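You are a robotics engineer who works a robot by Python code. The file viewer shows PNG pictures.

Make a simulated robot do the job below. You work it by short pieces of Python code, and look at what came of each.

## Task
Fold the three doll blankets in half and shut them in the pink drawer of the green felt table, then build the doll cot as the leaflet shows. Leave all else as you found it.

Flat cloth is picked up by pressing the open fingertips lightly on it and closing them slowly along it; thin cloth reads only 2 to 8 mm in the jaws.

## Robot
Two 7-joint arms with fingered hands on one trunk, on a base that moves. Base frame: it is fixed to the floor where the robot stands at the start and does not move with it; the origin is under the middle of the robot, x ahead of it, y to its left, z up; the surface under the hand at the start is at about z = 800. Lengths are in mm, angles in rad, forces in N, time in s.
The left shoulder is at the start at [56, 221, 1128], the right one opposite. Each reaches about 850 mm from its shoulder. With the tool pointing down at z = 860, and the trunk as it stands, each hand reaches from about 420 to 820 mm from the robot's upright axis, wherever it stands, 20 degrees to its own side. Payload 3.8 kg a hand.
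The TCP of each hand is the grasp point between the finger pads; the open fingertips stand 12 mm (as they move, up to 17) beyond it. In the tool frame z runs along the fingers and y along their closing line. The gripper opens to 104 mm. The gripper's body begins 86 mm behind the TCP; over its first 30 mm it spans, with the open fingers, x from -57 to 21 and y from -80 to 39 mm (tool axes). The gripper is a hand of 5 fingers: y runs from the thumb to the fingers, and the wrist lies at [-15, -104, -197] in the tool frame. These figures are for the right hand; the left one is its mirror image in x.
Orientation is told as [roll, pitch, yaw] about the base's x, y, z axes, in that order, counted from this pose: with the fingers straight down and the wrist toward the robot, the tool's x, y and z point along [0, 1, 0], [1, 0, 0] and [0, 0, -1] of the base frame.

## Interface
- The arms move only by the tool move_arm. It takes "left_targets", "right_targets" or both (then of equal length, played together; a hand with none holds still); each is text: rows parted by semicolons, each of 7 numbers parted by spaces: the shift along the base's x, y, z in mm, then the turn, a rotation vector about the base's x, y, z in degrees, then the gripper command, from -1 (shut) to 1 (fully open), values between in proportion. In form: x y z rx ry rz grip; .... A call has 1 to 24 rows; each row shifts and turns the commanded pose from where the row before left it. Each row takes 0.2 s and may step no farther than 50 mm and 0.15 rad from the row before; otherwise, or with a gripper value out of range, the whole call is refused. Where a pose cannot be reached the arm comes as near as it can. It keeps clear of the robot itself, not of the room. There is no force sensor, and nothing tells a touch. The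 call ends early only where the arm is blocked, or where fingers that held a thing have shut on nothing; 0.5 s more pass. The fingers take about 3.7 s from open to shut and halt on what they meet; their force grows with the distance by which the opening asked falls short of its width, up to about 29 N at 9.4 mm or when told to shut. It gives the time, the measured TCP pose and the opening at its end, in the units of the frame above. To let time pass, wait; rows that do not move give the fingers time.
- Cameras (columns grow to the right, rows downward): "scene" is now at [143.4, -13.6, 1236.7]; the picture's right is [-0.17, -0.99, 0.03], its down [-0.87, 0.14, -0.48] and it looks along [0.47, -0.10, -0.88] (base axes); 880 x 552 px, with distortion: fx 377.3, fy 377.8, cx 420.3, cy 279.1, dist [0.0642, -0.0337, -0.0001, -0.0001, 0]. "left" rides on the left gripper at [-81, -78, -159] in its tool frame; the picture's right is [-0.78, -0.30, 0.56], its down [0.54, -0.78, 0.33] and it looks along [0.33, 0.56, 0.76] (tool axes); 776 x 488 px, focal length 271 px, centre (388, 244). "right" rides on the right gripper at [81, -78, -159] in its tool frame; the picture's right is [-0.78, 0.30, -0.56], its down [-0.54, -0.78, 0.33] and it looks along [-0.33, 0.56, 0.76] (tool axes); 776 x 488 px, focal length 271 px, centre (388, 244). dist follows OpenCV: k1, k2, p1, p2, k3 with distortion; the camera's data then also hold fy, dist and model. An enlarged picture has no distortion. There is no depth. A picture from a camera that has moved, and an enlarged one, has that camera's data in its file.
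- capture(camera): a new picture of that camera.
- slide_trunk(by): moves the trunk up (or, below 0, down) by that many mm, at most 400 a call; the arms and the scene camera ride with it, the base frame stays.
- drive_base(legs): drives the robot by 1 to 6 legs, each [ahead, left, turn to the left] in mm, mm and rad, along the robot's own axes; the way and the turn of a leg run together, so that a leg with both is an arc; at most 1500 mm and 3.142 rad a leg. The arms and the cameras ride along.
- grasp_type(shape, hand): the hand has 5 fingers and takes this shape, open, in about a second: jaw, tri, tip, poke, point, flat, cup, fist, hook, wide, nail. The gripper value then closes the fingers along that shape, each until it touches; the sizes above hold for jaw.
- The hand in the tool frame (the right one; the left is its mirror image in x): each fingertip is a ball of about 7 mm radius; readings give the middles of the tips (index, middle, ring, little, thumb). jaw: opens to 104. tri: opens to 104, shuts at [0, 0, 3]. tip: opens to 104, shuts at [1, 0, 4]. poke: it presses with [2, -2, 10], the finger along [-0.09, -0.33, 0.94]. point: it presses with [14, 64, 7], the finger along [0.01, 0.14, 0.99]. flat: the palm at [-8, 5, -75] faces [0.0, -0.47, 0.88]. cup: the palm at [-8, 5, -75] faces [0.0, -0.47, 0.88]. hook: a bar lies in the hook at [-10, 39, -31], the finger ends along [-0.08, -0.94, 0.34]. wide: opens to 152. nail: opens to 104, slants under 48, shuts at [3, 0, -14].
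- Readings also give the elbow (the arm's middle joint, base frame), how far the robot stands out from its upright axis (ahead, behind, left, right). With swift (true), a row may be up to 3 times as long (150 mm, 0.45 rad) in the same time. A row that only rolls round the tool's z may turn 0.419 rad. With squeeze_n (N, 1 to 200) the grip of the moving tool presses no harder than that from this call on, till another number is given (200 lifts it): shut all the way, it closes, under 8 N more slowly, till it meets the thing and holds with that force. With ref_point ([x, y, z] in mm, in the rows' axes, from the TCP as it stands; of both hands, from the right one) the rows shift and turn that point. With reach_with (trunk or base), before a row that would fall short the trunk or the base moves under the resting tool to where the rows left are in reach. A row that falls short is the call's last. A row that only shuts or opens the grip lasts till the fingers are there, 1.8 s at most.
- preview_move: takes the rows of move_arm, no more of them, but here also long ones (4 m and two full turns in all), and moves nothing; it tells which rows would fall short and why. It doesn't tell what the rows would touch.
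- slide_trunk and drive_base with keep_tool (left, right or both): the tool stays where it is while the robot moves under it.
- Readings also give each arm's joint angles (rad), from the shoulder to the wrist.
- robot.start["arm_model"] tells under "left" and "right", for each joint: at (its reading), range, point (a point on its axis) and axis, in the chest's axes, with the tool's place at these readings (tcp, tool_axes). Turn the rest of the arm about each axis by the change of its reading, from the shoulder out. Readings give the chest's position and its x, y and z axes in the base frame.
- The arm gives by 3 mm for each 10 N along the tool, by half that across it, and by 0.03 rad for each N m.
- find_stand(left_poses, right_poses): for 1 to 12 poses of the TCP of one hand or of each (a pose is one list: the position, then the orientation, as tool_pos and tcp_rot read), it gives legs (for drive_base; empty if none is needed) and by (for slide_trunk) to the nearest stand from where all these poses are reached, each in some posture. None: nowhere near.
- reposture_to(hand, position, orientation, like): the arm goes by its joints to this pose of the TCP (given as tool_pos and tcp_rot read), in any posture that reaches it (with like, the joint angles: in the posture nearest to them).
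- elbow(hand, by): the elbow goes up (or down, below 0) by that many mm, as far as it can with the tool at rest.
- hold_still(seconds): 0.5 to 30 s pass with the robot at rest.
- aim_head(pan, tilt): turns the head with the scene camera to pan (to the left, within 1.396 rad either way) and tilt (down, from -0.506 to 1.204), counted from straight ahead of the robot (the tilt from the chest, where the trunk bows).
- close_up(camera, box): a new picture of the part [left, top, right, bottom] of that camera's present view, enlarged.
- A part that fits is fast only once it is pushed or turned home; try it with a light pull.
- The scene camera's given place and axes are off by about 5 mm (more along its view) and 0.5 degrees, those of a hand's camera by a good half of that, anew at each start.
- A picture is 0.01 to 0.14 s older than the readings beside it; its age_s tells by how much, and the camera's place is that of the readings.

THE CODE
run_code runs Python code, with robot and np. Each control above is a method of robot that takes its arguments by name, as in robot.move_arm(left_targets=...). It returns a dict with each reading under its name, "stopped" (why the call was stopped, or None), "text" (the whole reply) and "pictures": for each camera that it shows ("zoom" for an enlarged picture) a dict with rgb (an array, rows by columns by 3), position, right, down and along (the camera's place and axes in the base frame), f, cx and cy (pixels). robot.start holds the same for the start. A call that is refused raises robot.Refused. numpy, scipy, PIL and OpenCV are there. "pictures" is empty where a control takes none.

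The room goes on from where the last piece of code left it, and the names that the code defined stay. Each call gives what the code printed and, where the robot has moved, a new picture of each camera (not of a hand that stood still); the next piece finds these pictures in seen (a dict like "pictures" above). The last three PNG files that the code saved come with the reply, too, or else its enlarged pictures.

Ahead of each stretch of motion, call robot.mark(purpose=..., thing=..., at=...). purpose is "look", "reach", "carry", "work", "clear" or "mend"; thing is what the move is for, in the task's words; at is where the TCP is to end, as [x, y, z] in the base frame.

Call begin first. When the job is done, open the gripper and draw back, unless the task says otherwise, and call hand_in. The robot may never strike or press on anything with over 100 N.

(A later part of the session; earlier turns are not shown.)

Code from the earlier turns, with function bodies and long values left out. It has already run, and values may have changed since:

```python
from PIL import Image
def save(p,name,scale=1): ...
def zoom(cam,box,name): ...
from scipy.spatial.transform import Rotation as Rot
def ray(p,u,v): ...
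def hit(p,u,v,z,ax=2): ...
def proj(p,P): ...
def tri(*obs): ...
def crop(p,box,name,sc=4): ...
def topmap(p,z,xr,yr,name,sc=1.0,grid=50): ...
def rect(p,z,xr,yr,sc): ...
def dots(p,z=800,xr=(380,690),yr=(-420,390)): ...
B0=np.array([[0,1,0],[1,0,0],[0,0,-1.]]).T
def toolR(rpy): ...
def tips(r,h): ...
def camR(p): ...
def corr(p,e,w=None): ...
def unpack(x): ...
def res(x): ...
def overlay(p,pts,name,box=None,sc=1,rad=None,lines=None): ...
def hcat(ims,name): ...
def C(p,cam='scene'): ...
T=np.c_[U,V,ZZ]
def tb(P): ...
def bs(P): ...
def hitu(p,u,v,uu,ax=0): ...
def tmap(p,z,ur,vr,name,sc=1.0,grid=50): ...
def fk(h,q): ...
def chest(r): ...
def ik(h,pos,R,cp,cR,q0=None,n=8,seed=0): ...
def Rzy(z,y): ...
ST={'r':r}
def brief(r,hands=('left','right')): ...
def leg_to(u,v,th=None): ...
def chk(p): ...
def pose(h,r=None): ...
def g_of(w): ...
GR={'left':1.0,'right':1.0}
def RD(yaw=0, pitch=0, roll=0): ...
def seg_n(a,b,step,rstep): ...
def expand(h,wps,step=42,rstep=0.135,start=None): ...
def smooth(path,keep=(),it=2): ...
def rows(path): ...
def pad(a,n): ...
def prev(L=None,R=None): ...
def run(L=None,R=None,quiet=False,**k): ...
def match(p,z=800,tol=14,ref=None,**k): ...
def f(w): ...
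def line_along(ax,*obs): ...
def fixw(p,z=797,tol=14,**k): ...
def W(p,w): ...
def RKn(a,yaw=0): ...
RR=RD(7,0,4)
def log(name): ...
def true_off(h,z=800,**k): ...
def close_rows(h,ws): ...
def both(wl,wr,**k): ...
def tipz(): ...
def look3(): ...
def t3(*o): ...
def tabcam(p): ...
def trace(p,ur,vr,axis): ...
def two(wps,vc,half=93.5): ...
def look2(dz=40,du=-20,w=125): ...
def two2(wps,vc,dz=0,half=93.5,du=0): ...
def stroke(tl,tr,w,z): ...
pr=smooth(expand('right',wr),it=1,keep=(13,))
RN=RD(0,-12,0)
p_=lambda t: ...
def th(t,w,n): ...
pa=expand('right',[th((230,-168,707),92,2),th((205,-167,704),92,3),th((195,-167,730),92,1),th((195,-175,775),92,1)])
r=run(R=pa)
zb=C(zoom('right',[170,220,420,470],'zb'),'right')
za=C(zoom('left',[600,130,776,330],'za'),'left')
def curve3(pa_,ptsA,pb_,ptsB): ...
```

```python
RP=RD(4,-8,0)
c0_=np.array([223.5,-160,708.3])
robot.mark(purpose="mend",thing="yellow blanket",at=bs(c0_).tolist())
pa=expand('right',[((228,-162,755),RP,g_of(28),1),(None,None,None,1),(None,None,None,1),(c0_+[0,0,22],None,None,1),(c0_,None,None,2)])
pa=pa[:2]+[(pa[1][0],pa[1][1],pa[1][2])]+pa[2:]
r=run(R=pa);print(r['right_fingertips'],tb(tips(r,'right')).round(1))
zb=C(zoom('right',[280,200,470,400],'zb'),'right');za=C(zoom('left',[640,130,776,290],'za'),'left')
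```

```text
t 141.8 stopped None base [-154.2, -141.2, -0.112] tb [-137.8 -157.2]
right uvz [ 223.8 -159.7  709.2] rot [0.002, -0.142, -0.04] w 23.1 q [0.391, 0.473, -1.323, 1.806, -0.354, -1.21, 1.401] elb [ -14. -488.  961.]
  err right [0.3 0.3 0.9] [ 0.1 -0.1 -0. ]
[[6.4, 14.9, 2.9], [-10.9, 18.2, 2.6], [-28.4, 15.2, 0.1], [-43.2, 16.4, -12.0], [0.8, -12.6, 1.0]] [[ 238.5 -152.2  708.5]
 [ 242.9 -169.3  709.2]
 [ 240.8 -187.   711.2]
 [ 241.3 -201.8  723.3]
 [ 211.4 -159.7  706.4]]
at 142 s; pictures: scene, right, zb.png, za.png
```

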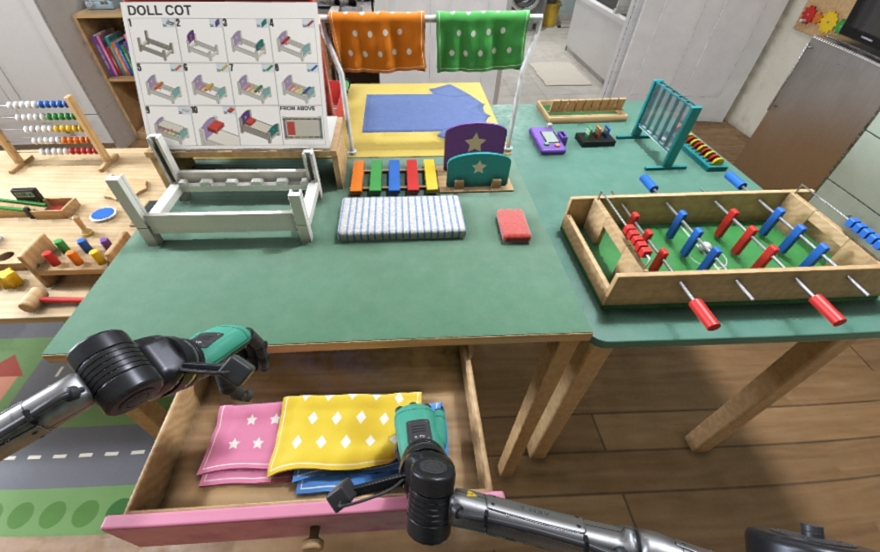

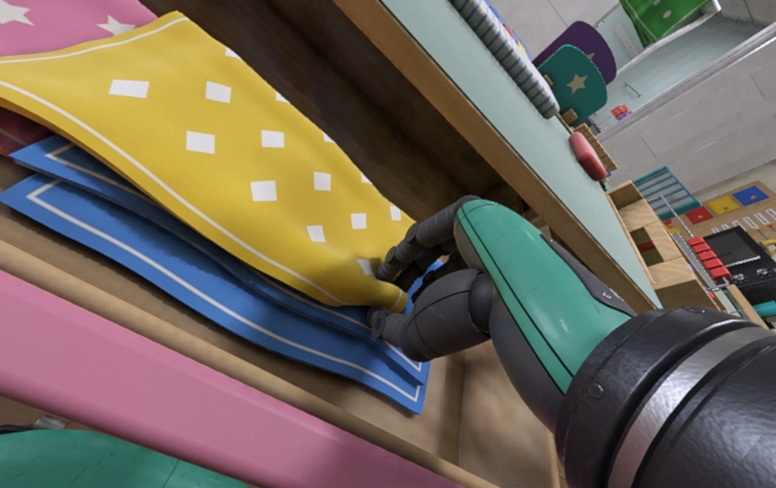

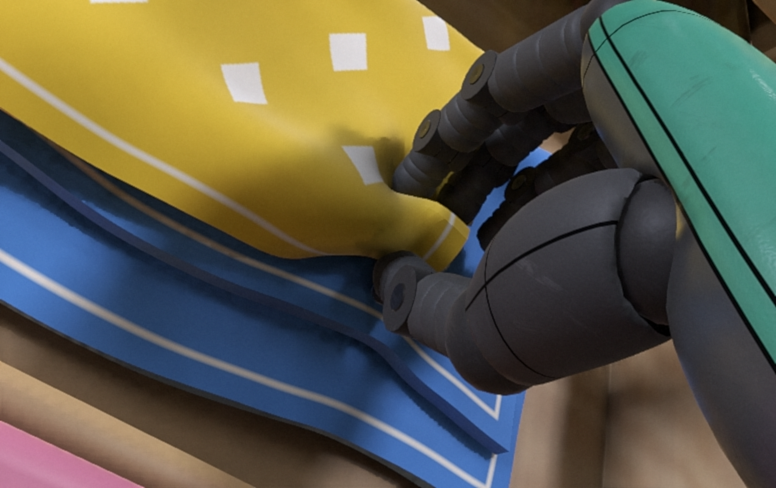

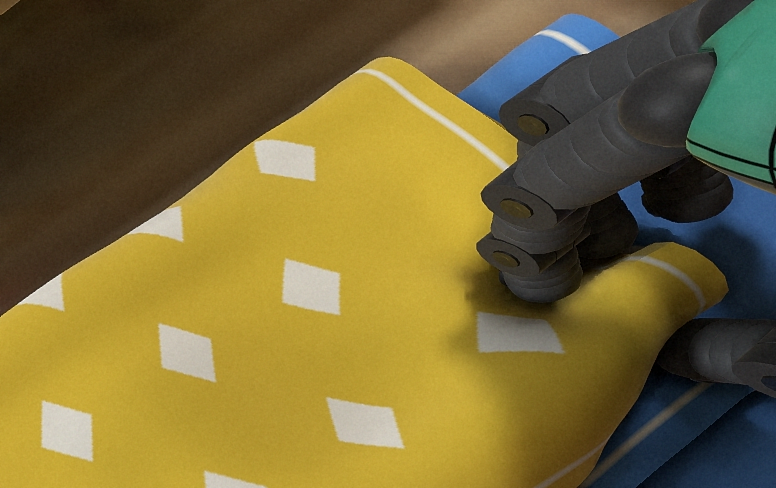

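```python
import inspect
print(pose('right'), pose('left'), GR)
```

```text
(array([ 223.797, -159.693,  709.2  ]), array([[-0.07 ,  0.988,  0.141],
       [ 0.998,  0.069,  0.012],
       [ 0.002,  0.142, -0.99 ]])) (array([284.552,  70.93 , 835.7  ]), array([[ 0.12 ,  0.993, -0.007],
       [ 0.99 , -0.12 , -0.072],
       [-0.072,  0.002, -0.997]])) {'left': -0.365, 'right': -0.462}
at 142 s; pictures: none, as the robot has not moved
```

```python
p=robot.capture(camera='scene')['pictures']['scene'];save(p,'sc.png')
k=proj(C(p),bs([260,-80,705]));print(k)
zoom('scene',[int(k[0]-140),int(min(k[1]-90,552-180)),int(k[0]+140),int(min(k[1]+90,552))],'ze')
pl=robot.capture(camera='left')['pictures']['left'];save(pl,'l.png')
k=proj(C(pl,'left'),bs([250,-170,705]));print(k)
zoom('left',[int(k[0]-70),int(k[1]-45),int(k[0]+70),int(k[1]+45)],'zl')
pr=robot.capture(camera='right')['pictures']['right'];
k=proj(C(pr,'right'),bs([240,-170,705]));print(k)
zoom('right',[int(k[0]-140),int(k[1]-90),int(k[0]+140),int(k[1]+90)],'zr')
Image.open('ze.png').save('ze.png');Image.open('zl.png').save('zl.png');Image.open('zr.png').save('zr.png')
```

```text
[361.259 426.245]
[709.931 204.331]
Traceback (most recent call last):
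  File "code80", line 6, in <module>
    zoom('left',[int(k[0]-70),int(k[1]-45),int(k[0]+70),int(k[1]+45)],'zl')
    ~~~~^^^^^^^^^^^^^^^^^^^^^^^^^^^^^^^^^^^^^^^^^^^^^^^^^^^^^^^^^^^^^^^^^^^
  File "code2", line 9, in zoom
    r=robot.close_up(camera=cam,box=box)
Refused: 779 is not a number from 0 to 776
at 142 s; pictures: sc.png, ze.png, l.png
```

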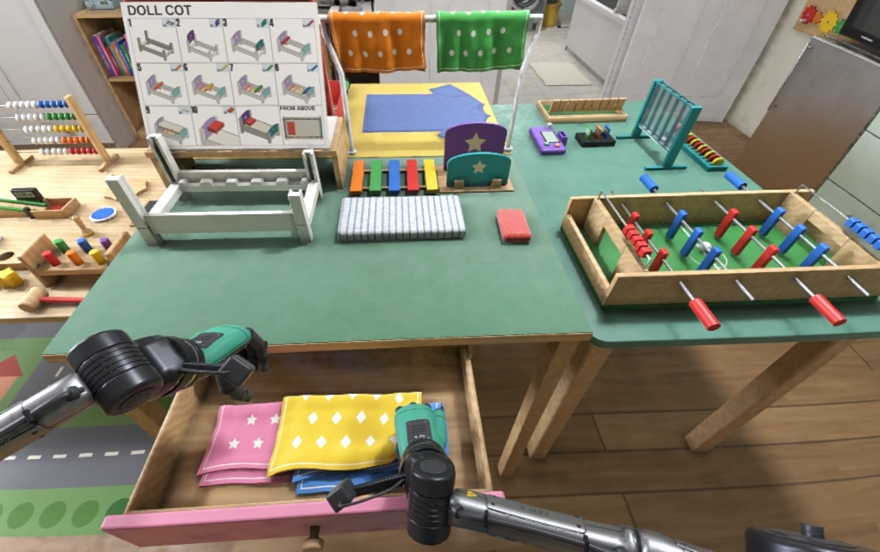

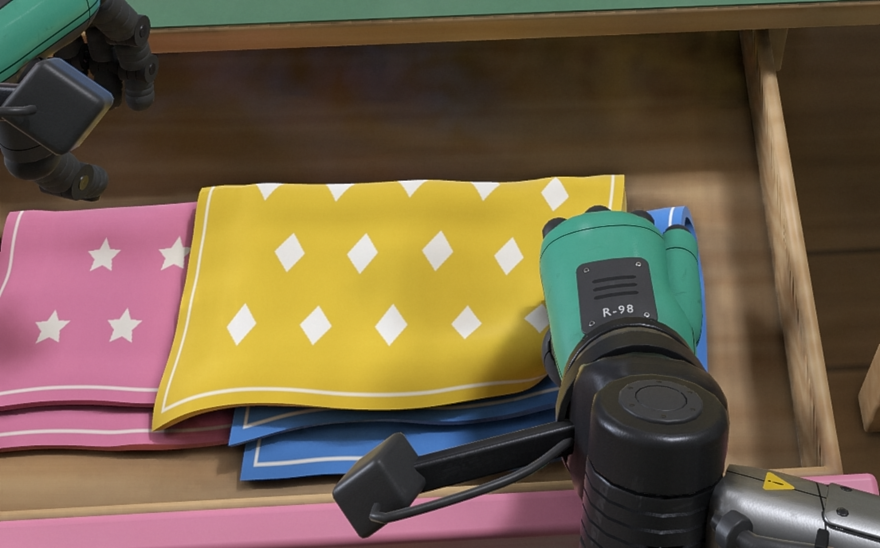

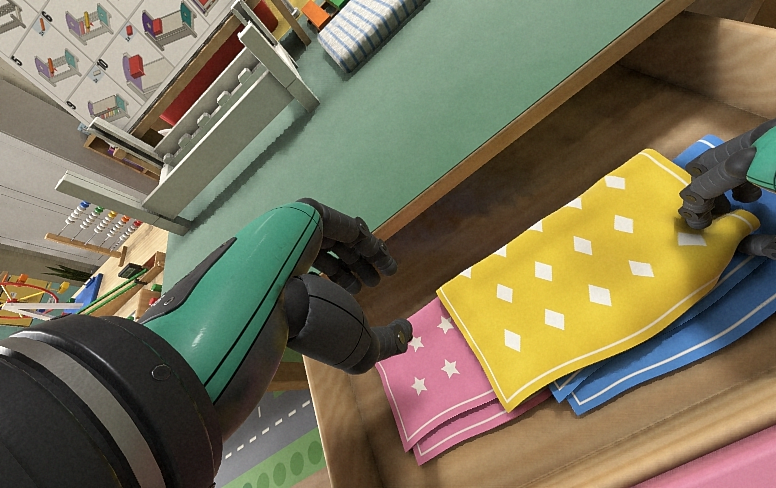

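```python
zoom('left',[626,130,776,290],'zl')
pr=robot.capture(camera='right')['pictures']['right'];
k=proj(C(pr,'right'),bs([240,-170,705]));print(k)
zoom('right',[int(k[0]-120),int(k[1]-80),int(k[0]+120),int(k[1]+80)],'zr')
print(tb(tips(ST['r'],'right')).round(1))
```

```text
[397.193 285.257]
[[ 238.5 -152.2  708.5]
 [ 242.9 -169.3  709.2]
 [ 240.8 -187.   711.2]
 [ 241.3 -201.8  723.3]
 [ 211.4 -159.7  706.4]]
at 142 s; pictures: zl.png, zr.png
```

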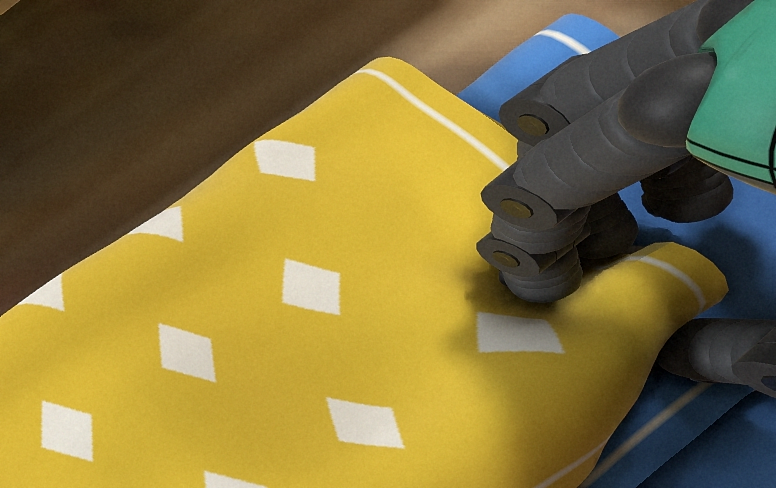

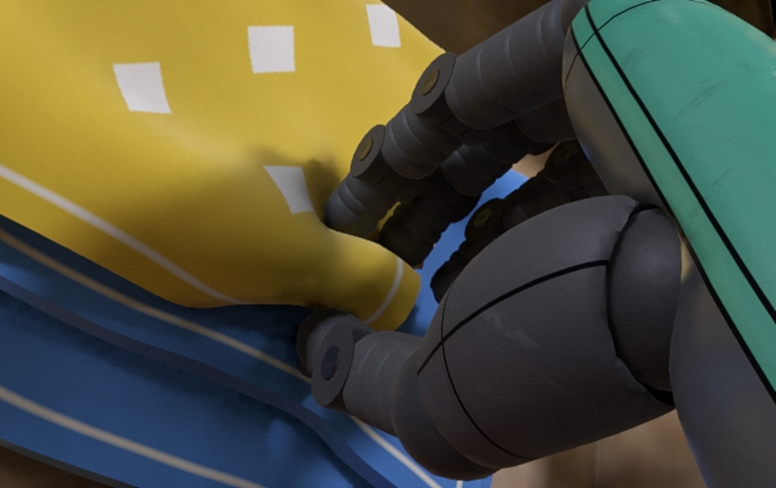

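```python
robot.mark(purpose='mend',thing='yellow doll blanket',at=bs([245,-158,738]).tolist())
p0,R0=pose('right')
r=run(R=expand('right',[(p0+[3,0,1],RP,g_of(14),1),(None,None,-1,1),(None,None,-1,2)]),squeeze_n=7)
print(r['right_gripper_width'])
zoom('left',[626,130,776,290],'zl')
zoom('right',[277,205,517,365],'zr')
```

```text
t 143.7 stopped None base [-154.2, -141.2, -0.112] tb [-137.8 -157.2]
right uvz [ 227.  -160.1  710. ] rot [0.003, -0.133, -0.042] w 10.5 q [0.396, 0.469, -1.314, 1.805, -0.337, -1.21, 1.389] elb [ -12. -487.  961.]
  err right [ 0.2 -0.5 -0.2] [ 0.1  0.4 -0.1]
10.5
at 144 s; pictures: scene, right, zl.png, zr.png
```

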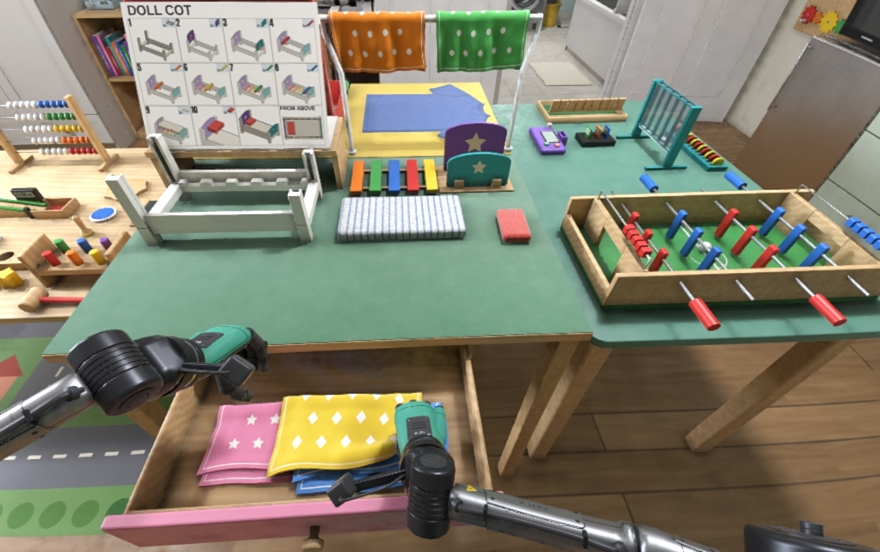

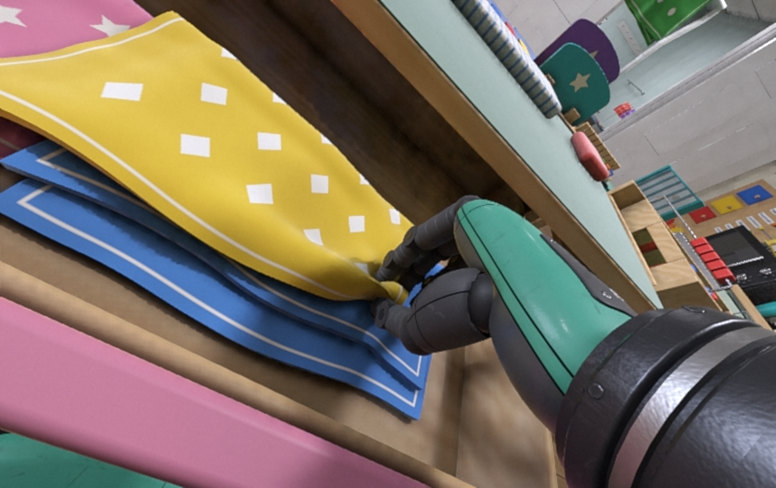

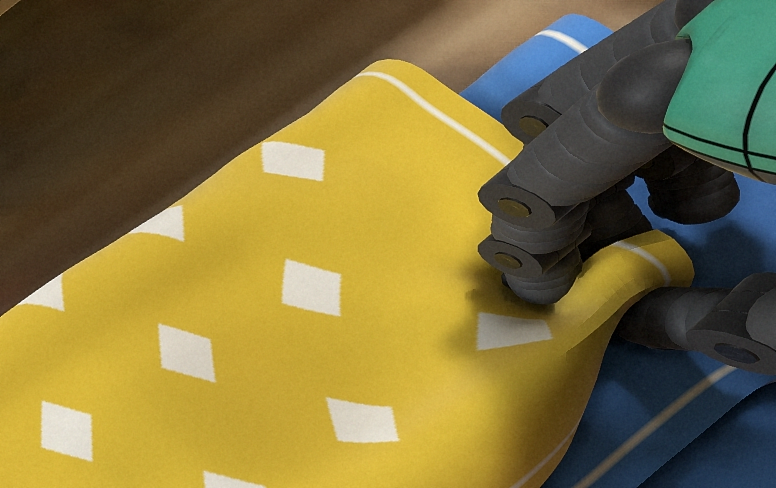

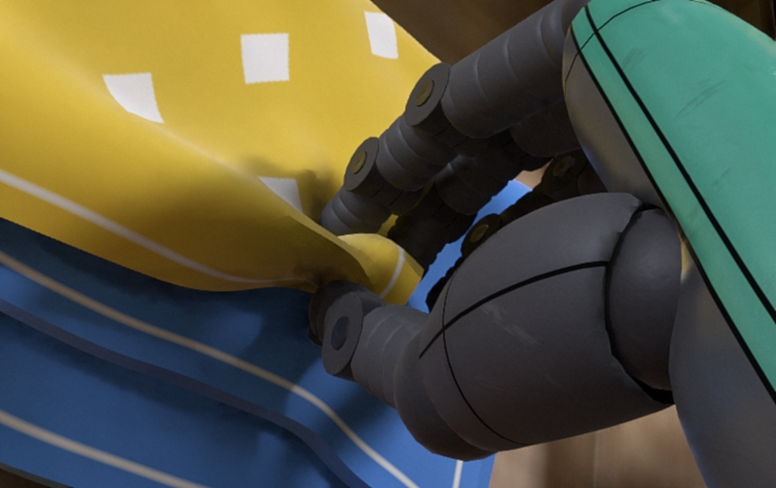

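```python
robot.mark(purpose='mend',thing='yellow doll blanket',at=bs([255,-156,758]).tolist())
r=run(R=expand('right',[([230,-160,720],RP,-1,1),([240,-158,738],RD(4,-10,0),-1,1),([255,-156,758],RD(4,-12,0),-1,1)]))
print(r['right_gripper_width'])
zoom('left',[596,70,776,290],'zl')
zoom('right',[257,195,537,385],'zr')
```

```text
t 144.9 stopped None base [-154.2, -141.2, -0.112] tb [-137.8 -157.2]
right uvz [ 254.8 -155.9  757.6] rot [0.002, -0.208, -0.042] w 10.1 q [0.452, 0.476, -1.292, 1.885, -0.335, -1.267, 1.353] elb [   2. -488.  968.]
  err right [-0.2  0.1 -0.4] [ 0.1  0.1 -0.1]
10.1
at 145 s; pictures: scene, right, zl.png, zr.png
```

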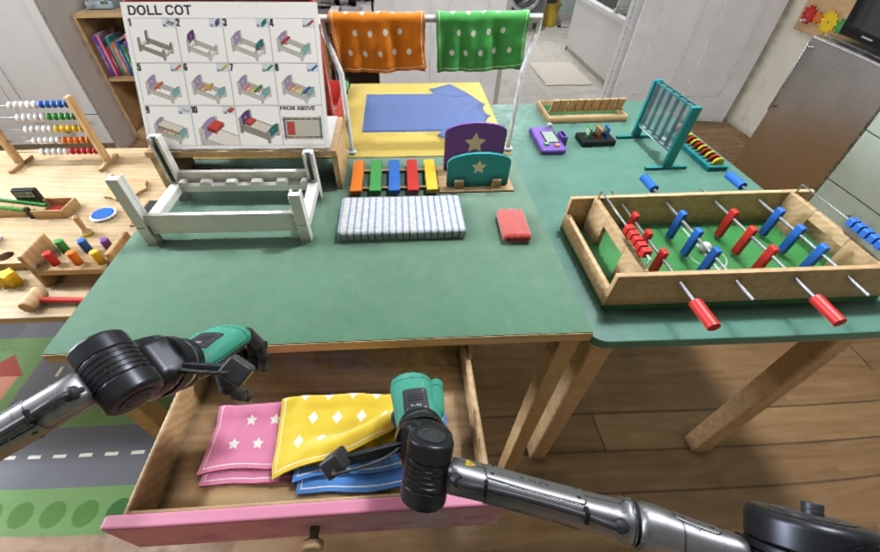

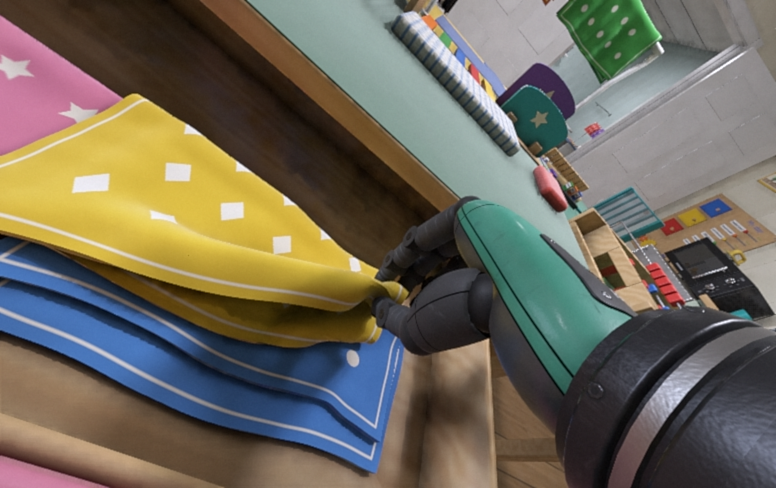

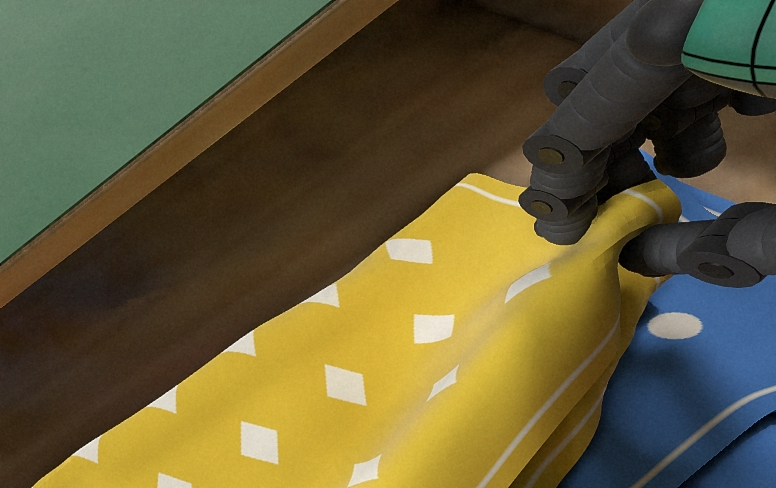

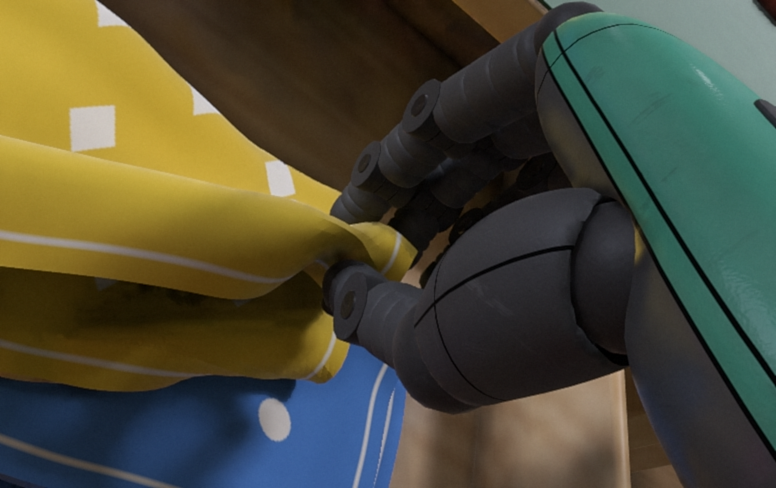

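```python
A=C(zoom('scene',[255,380,435,500],'ze'))
Bz=C(zoom('left',[400,130,776,440],'zl'),'left')
Cz=C(zoom('right',[0,80,420,380],'zr'),'right')
```

```text
at 145 s; pictures: ze.png, zl.png, zr.png
```

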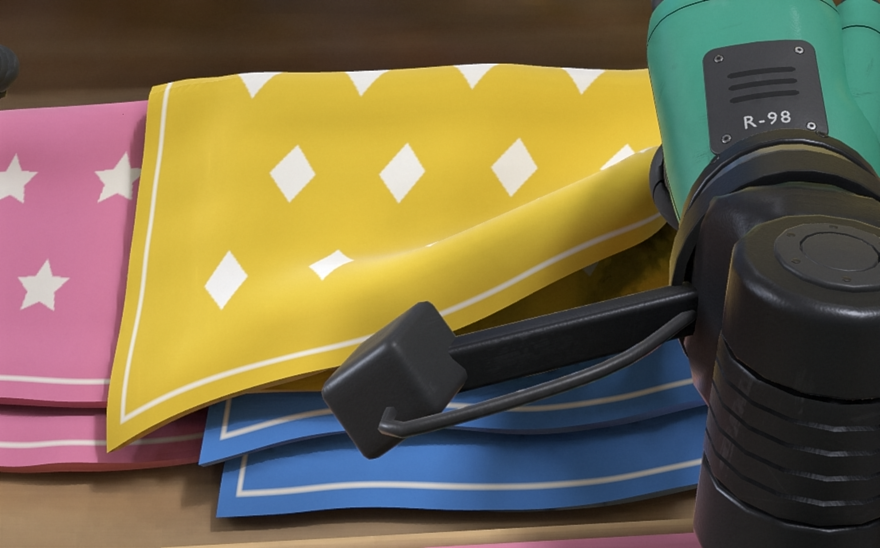

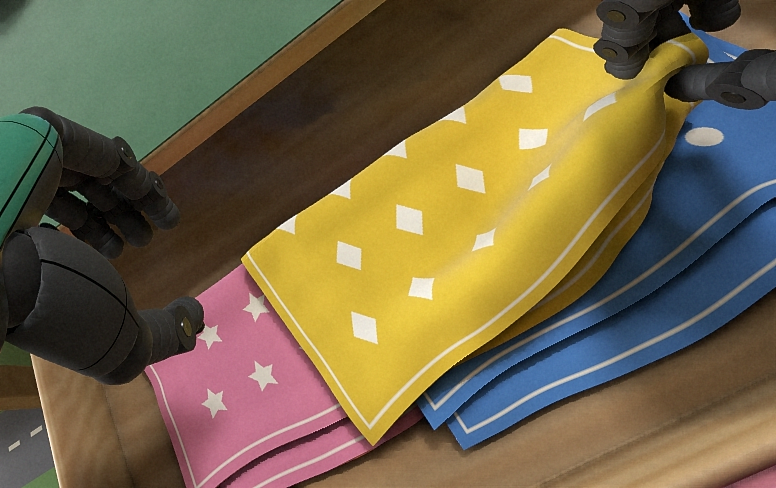

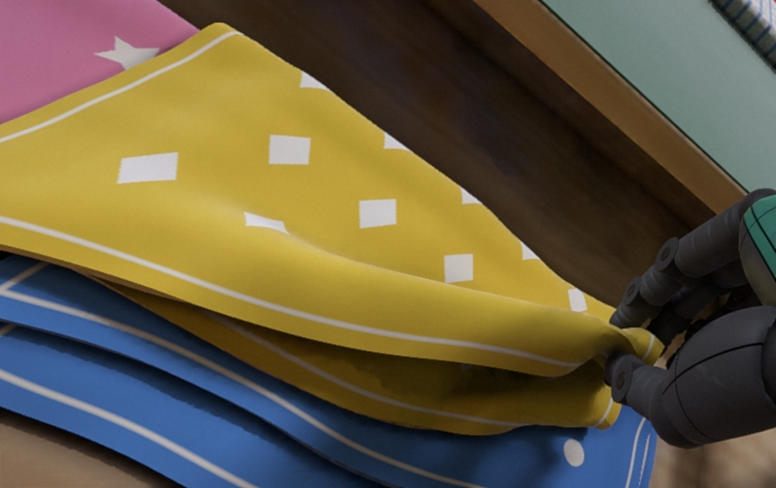

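```python
for px in [(150,300),(250,362),(350,412),(440,432),(500,433),(560,427),(612,428),(620,412)]:
    print(px,tb(hit(Cz,*px,700)).round(1))
print('blue dot',t3((Cz,573,452),(Bz,705,137)))
print('top left corner',t3((A,108,452),(Bz,374,444)))
print('left crease',t3((A,152,87),(Bz,243,257),(Cz,220,24)))
for nm,o in dict(d11=((A,226,280),(Bz,364,328),(Cz,148,167)),d21=((A,292,173),(Bz,348,256),(Cz,290,149)),d22=((A,402,172),(Bz,409,220),(Cz,378,213)),d23=((A,514,167),(Bz,470,178),(Cz,459,268)),d12=((A,330,264),(Bz,421,288))).items(): print(nm,t3(*o))
D=C(zoom('right',[300,270,420,350],'zr'),'right');D2=C(zoom('left',[680,140,776,240],'zl'),'left')
```

```text
(150, 300) [203.4  -7.3 700. ]
(250, 362) [200.4 -43.  700. ]
(350, 412) [200.6 -80.3 700. ]
(440, 432) [ 209.3 -113.7  700. ]
(500, 433) [ 220.8 -137.4  700. ]
(560, 427) [ 237.5 -164.   700. ]
(612, 428) [ 251.7 -192.8  700. ]
(620, 412) [ 262.6 -195.1  700. ]
blue dot (array([ 237. , -182.6,  683.9]), array([0.3, 0.3]))
top left corner (array([189. ,  58.9, 689.7]), array([0.4, 0.4]))
left crease (array([315.9,  63.9, 712.1]), array([0.6, 2.8, 2.6]))
d11 (array([238.8,  23.3, 711. ]), array([1.3, 1.1, 1.7]))
d21 (array([278.5,   4.7, 711.3]), array([1. , 0.8, 0.9]))
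d22 (array([277.2, -37.3, 709.9]), array([0.5, 0.7, 0.5]))
d23 (array([278.8, -80. , 707. ]), array([0.9, 1. , 0.2]))
d12 (array([241.5, -15.9, 714.2]), array([0.4, 0.4]))
at 145 s; pictures: zr.png, zl.png
```

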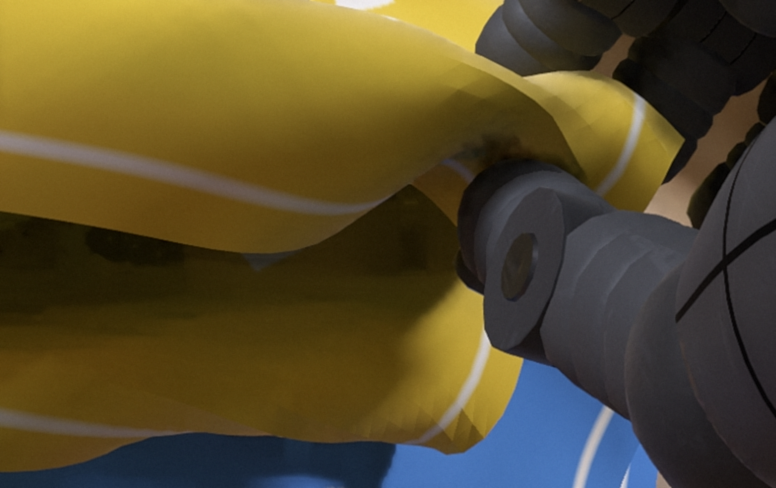

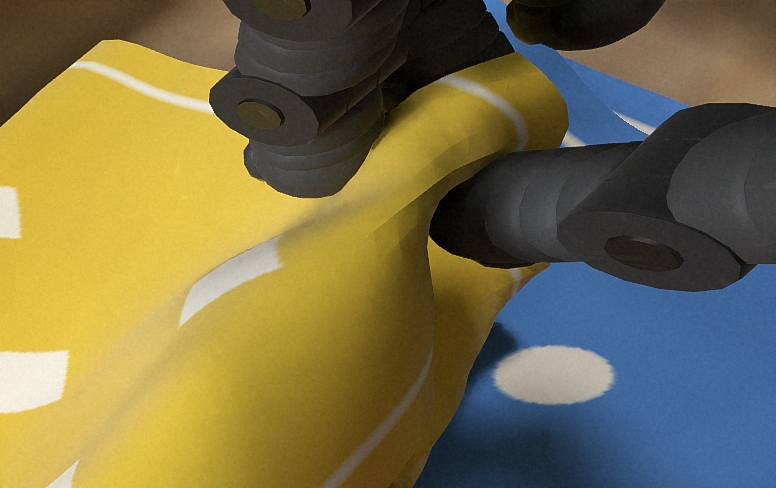

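```python
robot.mark(purpose='mend',thing='yellow doll blanket',at=bs([268,-163,756]).tolist())
r=run(R=expand('right',[([240,-159,744],RD(3,-8,0),-1,1),([227,-162,731],RD(2,-5,0),-1,1)]))
r=run(R=expand('right',[(None,None,g_of(44),1),([232,-162,748],None,None,1),([266,-163,758],RD(0,-12,0),None,1)]),squeeze_n=200)
Bz=C(zoom('left',[560,110,776,310],'zl'),'left')
Cz=C(zoom('right',[200,170,480,420],'zr'),'right')
```

```text
t 145.8 stopped None base [-154.2, -141.2, -0.112] tb [-137.8 -157.2]
right uvz [ 226.7 -161.4  730.9] rot [-0.004, -0.093, -0.068] w 10.1 q [0.41, 0.471, -1.283, 1.869, -0.262, -1.295, 1.339] elb [  -8. -487.  963.]
  err right [-0.3  0.6 -0.1] [-0.2 -0.3  0.4]
t 147.5 stopped None base [-154.2, -141.2, -0.112] tb [-137.8 -157.2]
right uvz [ 266.9 -163.3  757.9] rot [-0.004, -0.203, -0.114] w 44.1 q [0.454, 0.452, -1.265, 1.852, -0.328, -1.306, 1.374] elb [   5. -482.  967.]
  err right [ 0.9 -0.3 -0.1] [-0.2  0.4 -0.3]
at 148 s; pictures: scene, right, zl.png, zr.png
```

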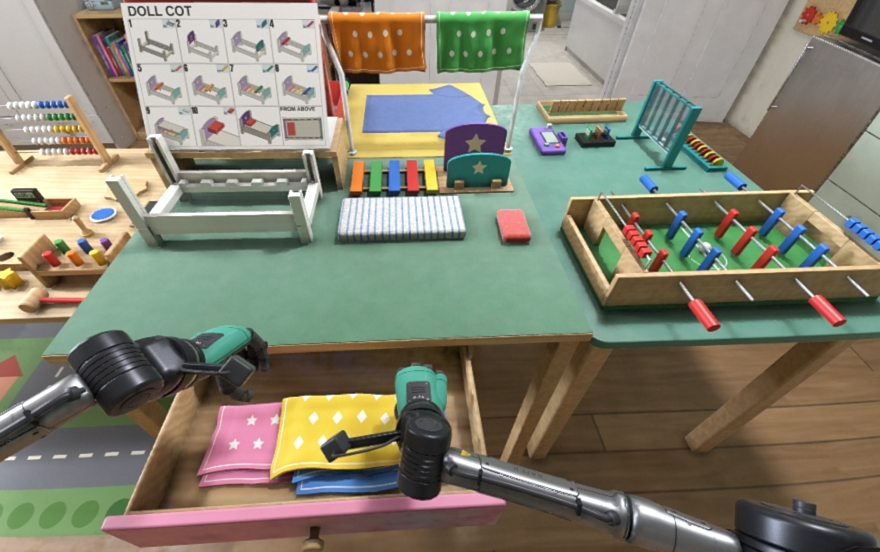

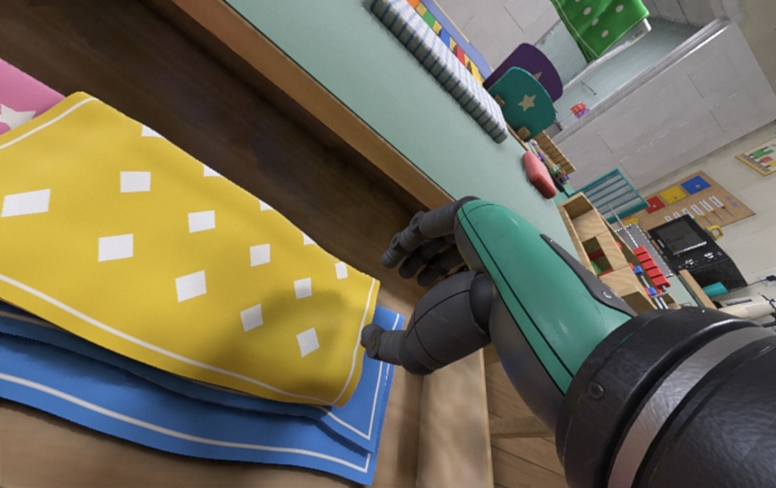

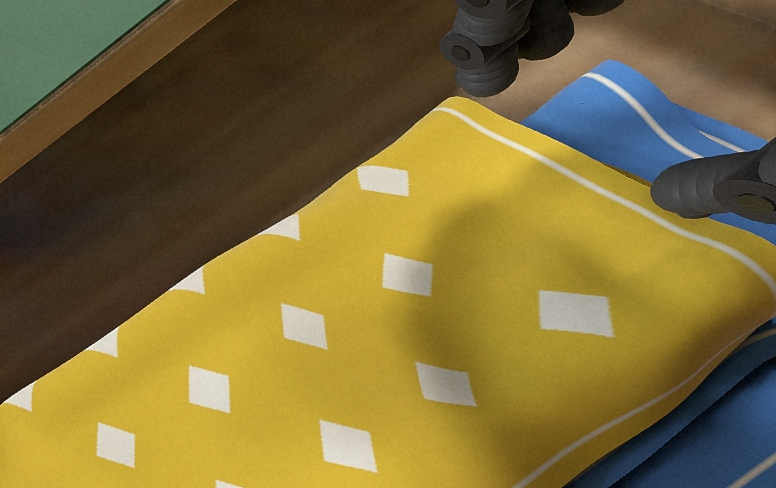

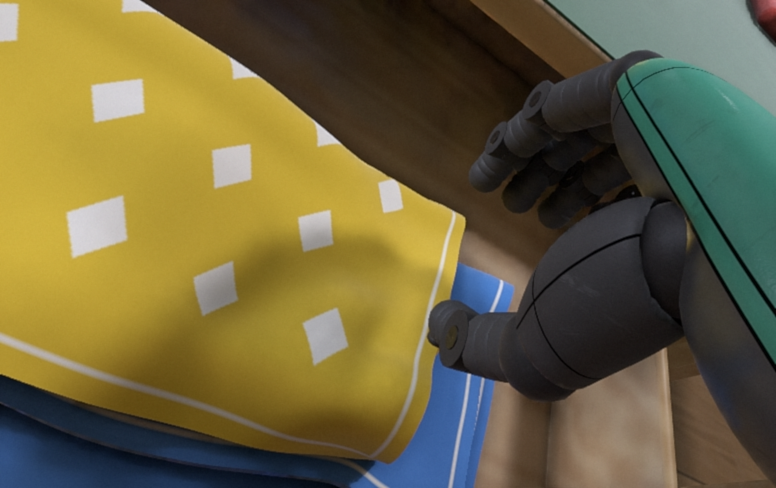

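```python
o=dict(d15=((Bz,576,313),(Cz,325,336)),d25=((Bz,407,274),(Cz,315,230)),d35=((Bz,383,180),(Cz,390,196)),d24=((Bz,304,326),(Cz,232,164)),d14=((Bz,446,384),(Cz,215,288)),d23=((Bz,209,389),(Cz,118,100)),
 line_crease=((Bz,437,110),(Cz,452,212)),edge_crease=((Bz,458,98),(Cz,465,218)),d35near=((Bz,409,196),(Cz,382,212)))
for k,v in o.items(): print(k,t3(*v))
print('top corner',[tb(hit(Cz,392,463,z)).round(1) for z in(690,697)])
print(tb(tips(ST['r'],'right')).round(1))
print(robot.start['arm_model']['right'].keys() if isinstance(robot.start['arm_model']['right'],dict) else robot.start['arm_model']['right'])
print([j['range'] for j in robot.start['arm_model']['right']['joints']] if 'joints' in robot.start['arm_model']['right'] else '')
print(Rot.from_matrix(RR@B0.T).as_euler('xyz',degrees=True))
```

```text
d15 (array([ 235.3, -141.2,  703.4]), array([0.2, 0.2]))
d25 (array([ 277.1, -122.7,  695.4]), array([0.5, 0.5]))
d35 (array([ 315.1, -149.4,  691.6]), array([0.1, 0.1]))
d24 (array([279. , -80.4, 705.7]), array([0.5, 0.5]))
d14 (array([237.4, -99.5, 697.2]), array([0.9, 0.9]))
d23 (array([277.3, -37.6, 709.4]), array([0.9, 0.9]))
line_crease (array([ 327. , -184.8,  691.5]), array([0.6, 0.6]))
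edge_crease (array([ 324.6, -190.7,  695.6]), array([1., 1.]))
d35near (array([ 302.1, -147.5,  695.2]), array([0.2, 0.2]))
top corner [array([ 207.8, -189. ,  690. ]), array([ 206.1, -185.3,  697. ])]
[[ 295.6 -157.8  759.7]
 [ 296.6 -174.8  760.5]
 [ 296.6 -191.   763.4]
 [ 296.4 -205.3  776.2]
 [ 236.9 -163.7  749.1]]
dict_keys(['at', 'range', 'point', 'axis', 'slides', 'tcp', 'tool_axes'])

[4. 0. 7.]
at 148 s; pictures: none, as the robot has not moved
```

```python
pl=C(robot.capture(camera='left')['pictures']['left'],'left');save(pl,'l.png')
Hh=C(zoom('left',[616,0,776,200],'zl'),'left')
p,R=pose('right')
L_=[[bs(p+R@np.array([6,y,z])) for z in np.linspace(10,-120,14)] for y in(30,40,50,60)]+[[bs(p+R@np.array([6,y,z])) for y in(20,70)] for z in(0,-40,-80,-100)]
overlay(Hh,[],'zl.png',lines=L_)
def nose(cam,px,zc=685.5,rad=7.5):
    o,d=ray(cam,*px);o=tb(o);d=tb(d);t=(zc-o[2])/d[2];X=o+d*t;n=np.hypot(d[0],d[2]);return X+[rad-rad*n/abs(d[2]),0,0]
for px in[(440,99),(400,130),(358,168),(300,207),(260,228),(200,262)]: print('L',nose(Bz,px).round(1))
for px in[(450,210),(400,180),(340,143),(300,110),(255,77)]: print('R',nose(Cz,px).round(1))
print(robot.start['arm_model']['right']['range'])
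```

```text
L [ 331.8 -192.4  685.5]
L [ 330.7 -173.3  685.5]
L [ 327.4 -150.9  685.5]
L [ 327.8 -123.7  685.5]
L [ 330.4 -106.4  685.5]
L [333.4 -78.3 685.5]
R [ 330.6 -187.   685.5]
R [ 330.  -153.6  685.5]
R [ 330.  -116.8  685.5]
R [334.3 -92.1 685.5]
R [336.8 -66.5 685.5]
[[-1.15192, 2.96706], [-0.40143, 2.56563], [-2.56563, 2.56563], [0.03491, 2.51327], [-2.86234, 2.86234], [-2.00713, 2.00713], [-3.00197, 3.00197]]
at 148 s; pictures: l.png, zl.png
```

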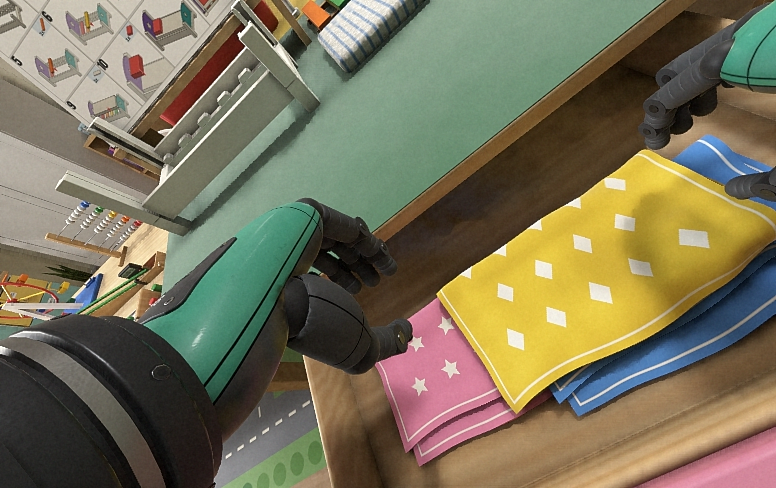

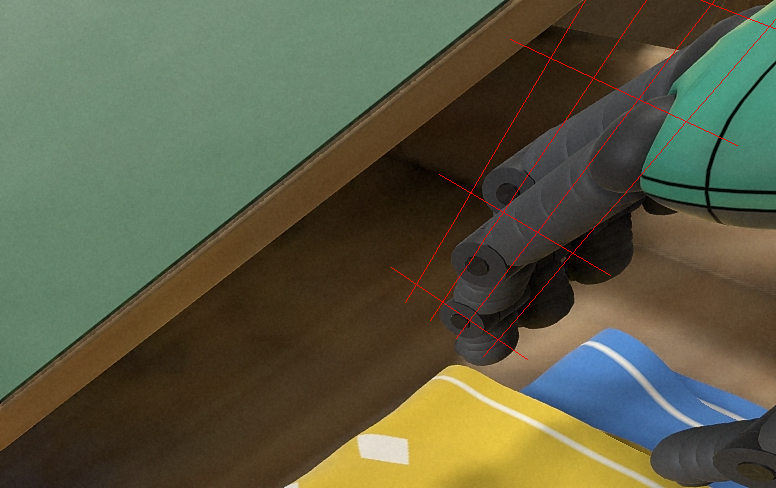

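```python
RF=RD(0,1,0)
c1=np.array([318,-157,695.5])
robot.mark(purpose='mend',thing='yellow doll blanket',at=bs(c1).tolist())
pa=expand('right',[([285,-160,745],RD(0,-6,0),g_of(28),1),([300,-158,728],RD(0,-2,0),None,1),([312,-157,716],RF,None,1),([318,-157,707],None,None,1),(c1,None,None,2)])
r=run(R=pa);print(tb(tips(r,'right')).round(1))
Bz=C(zoom('left',[596,90,736,210],'zl'),'left')
Cz=C(zoom('right',[280,200,470,380],'zr'),'right')
```

```text
t 149.2 stopped None base [-154.2, -141.2, -0.112] tb [-137.8 -157.2]
right uvz [ 319.8 -155.8  703. ] rot [0.011, 0.012, -0.106] w 25.9 q [0.559, 0.3, -1.169, 1.477, -0.017, -1.134, 1.201] elb [  38. -441.  971.]
  err right [1.8 1.2 7.5] [ 0.6 -0.3  0.2]
[[ 340.5 -148.8  698.8]
 [ 341.  -166.5  699.3]
 [ 341.  -183.7  701.5]
 [ 343.1 -198.6  713.6]
 [ 301.5 -157.   700.4]]
at 149 s; pictures: scene, right, zl.png, zr.png
```

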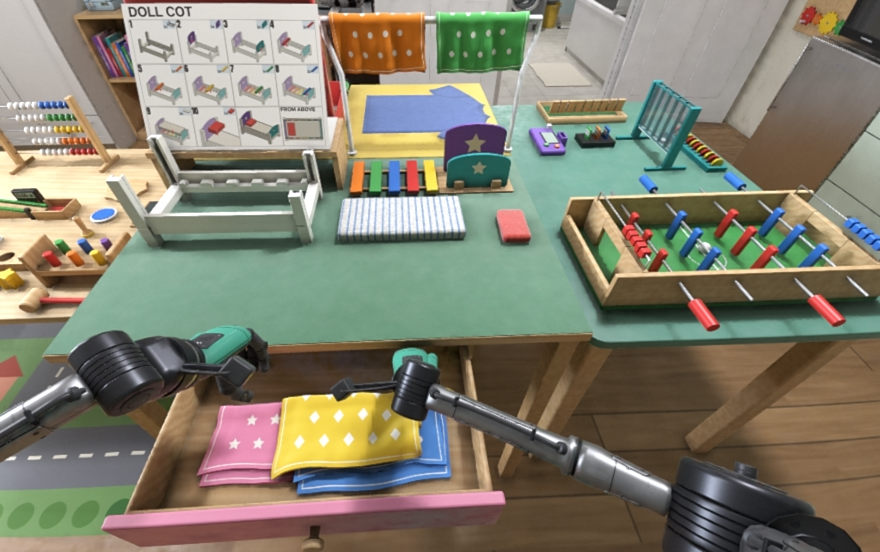

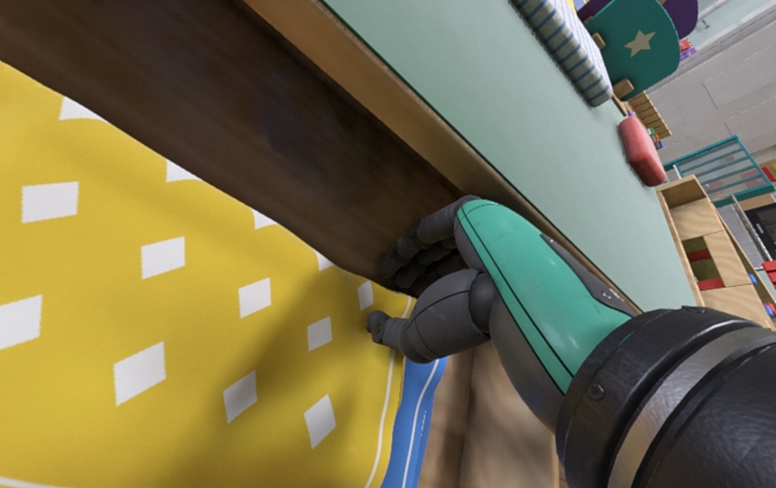

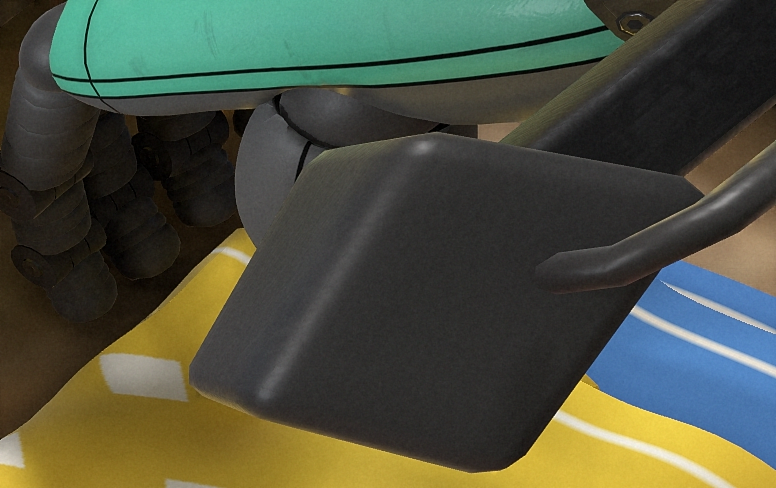

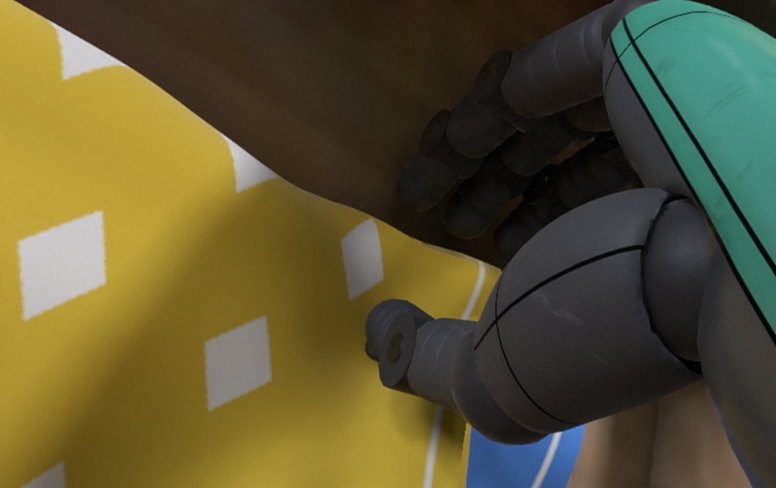

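```python
print(r['text'])
q=robot.capture(camera='left');save(q['pictures']['left'],'l.png');print(q['text'][:1500])
print(pose('left'))
zoom('scene',[320,330,520,455],'ze')
```

```text
time: 149.2
left_tool_pos: [289.9, 39.5, 836.0]
left_tcp_rot: [-0.072, -0.002, -0.23]
left_gripper_width: 33.2
left_shape: jaw
left_fingertips: [[-6.3, 23.7, 3.7], [10.8, 23.6, 3.5], [27.1, 23.6, -0.5], [42.0, 25.5, -11.9], [0.7, -24.5, 2.9]]
left_joint angles: [0.136, 1.101, -0.527, 2.149, 0.545, -0.946, 0.792]
left_elbow: [-36.1, 322.2, 1075.0]
right_tool_pos: [300.9, -189.8, 703.0]
right_tcp_rot: [0.011, 0.012, -0.106]
right_gripper_width: 25.9
right_shape: jaw
right_fingertips: [[6.9, 20.7, 4.0], [-10.8, 21.2, 3.3], [-28.0, 21.1, 0.9], [-42.8, 23.0, -11.3], [-1.2, -18.3, 2.8]]
right_joint angles: [0.559, 0.3, -1.169, 1.477, -0.017, -1.134, 1.201]
right_elbow: [-9.9, -442.1, 971.0]
right joints allow a turn about the tool's z of: [1.222, -1.047]
trunk travel left (down, up): [-292.0, 164.0]
robot x, y, heading: [-154.2, -141.2, -0.112]
stands out: [520.0, 370.0, 550.0, 360.0]
chest position: [-163.4, -141.7, 1221.7]
chest axes: [[0.9915, -0.1096, -0.0707], [0.1099, 0.9939, -0.0001], [0.0703, -0.0076, 0.9975]]
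head pan, tilt: [-0.051, 0.721]
taken
(array([283.845,  70.953, 836.   ]), array([[ 0.12 ,  0.993, -0.007],
       [ 0.99 , -0.12 , -0.072],
       [-0.072,  0.002, -0.997]]))
at 149 s; pictures: l.png, ze.png
```

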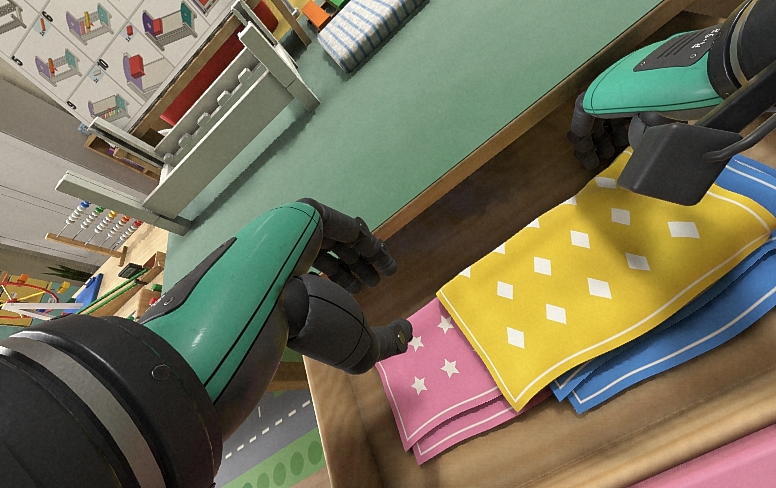

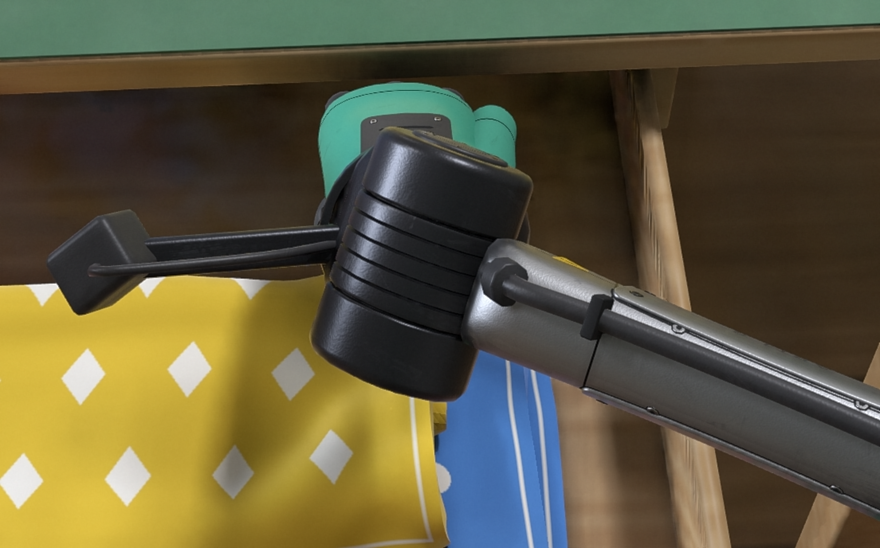

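```python
RF2=RD(0,5,0)
pa=expand('right',[([317.5,-157,700.0],RF2,g_of(28),1),([317,-157,700.3],None,g_of(23),1),([316.5,-157,700.6],None,g_of(18),1)],start=(c1,RF))
r=run(R=pa);print(tb(tips(r,'right')).round(1))
Bz=C(zoom('left',[556,90,696,210],'zl'),'left')
Cz=C(zoom('right',[310,230,450,360],'zr'),'right')
```

```text
t 151.0 stopped None base [-154.2, -141.2, -0.112] tb [-137.8 -157.2]
right uvz [ 316.4 -156.8  701.5] rot [0.004, 0.078, -0.107] w 11.9 q [0.588, 0.297, -1.175, 1.461, 0.073, -1.164, 1.162] elb [  45. -439.  975.]
  err right [-0.1  0.2  0.9] [ 0.2 -0.5  0.1]
[[ 326.2 -151.7  697.2]
 [ 327.7 -167.8  697.6]
 [ 325.9 -184.8  700.4]
 [ 329.8 -200.1  712.5]
 [ 314.3 -156.1  702.2]]
at 151 s; pictures: scene, right, zl.png, zr.png
```

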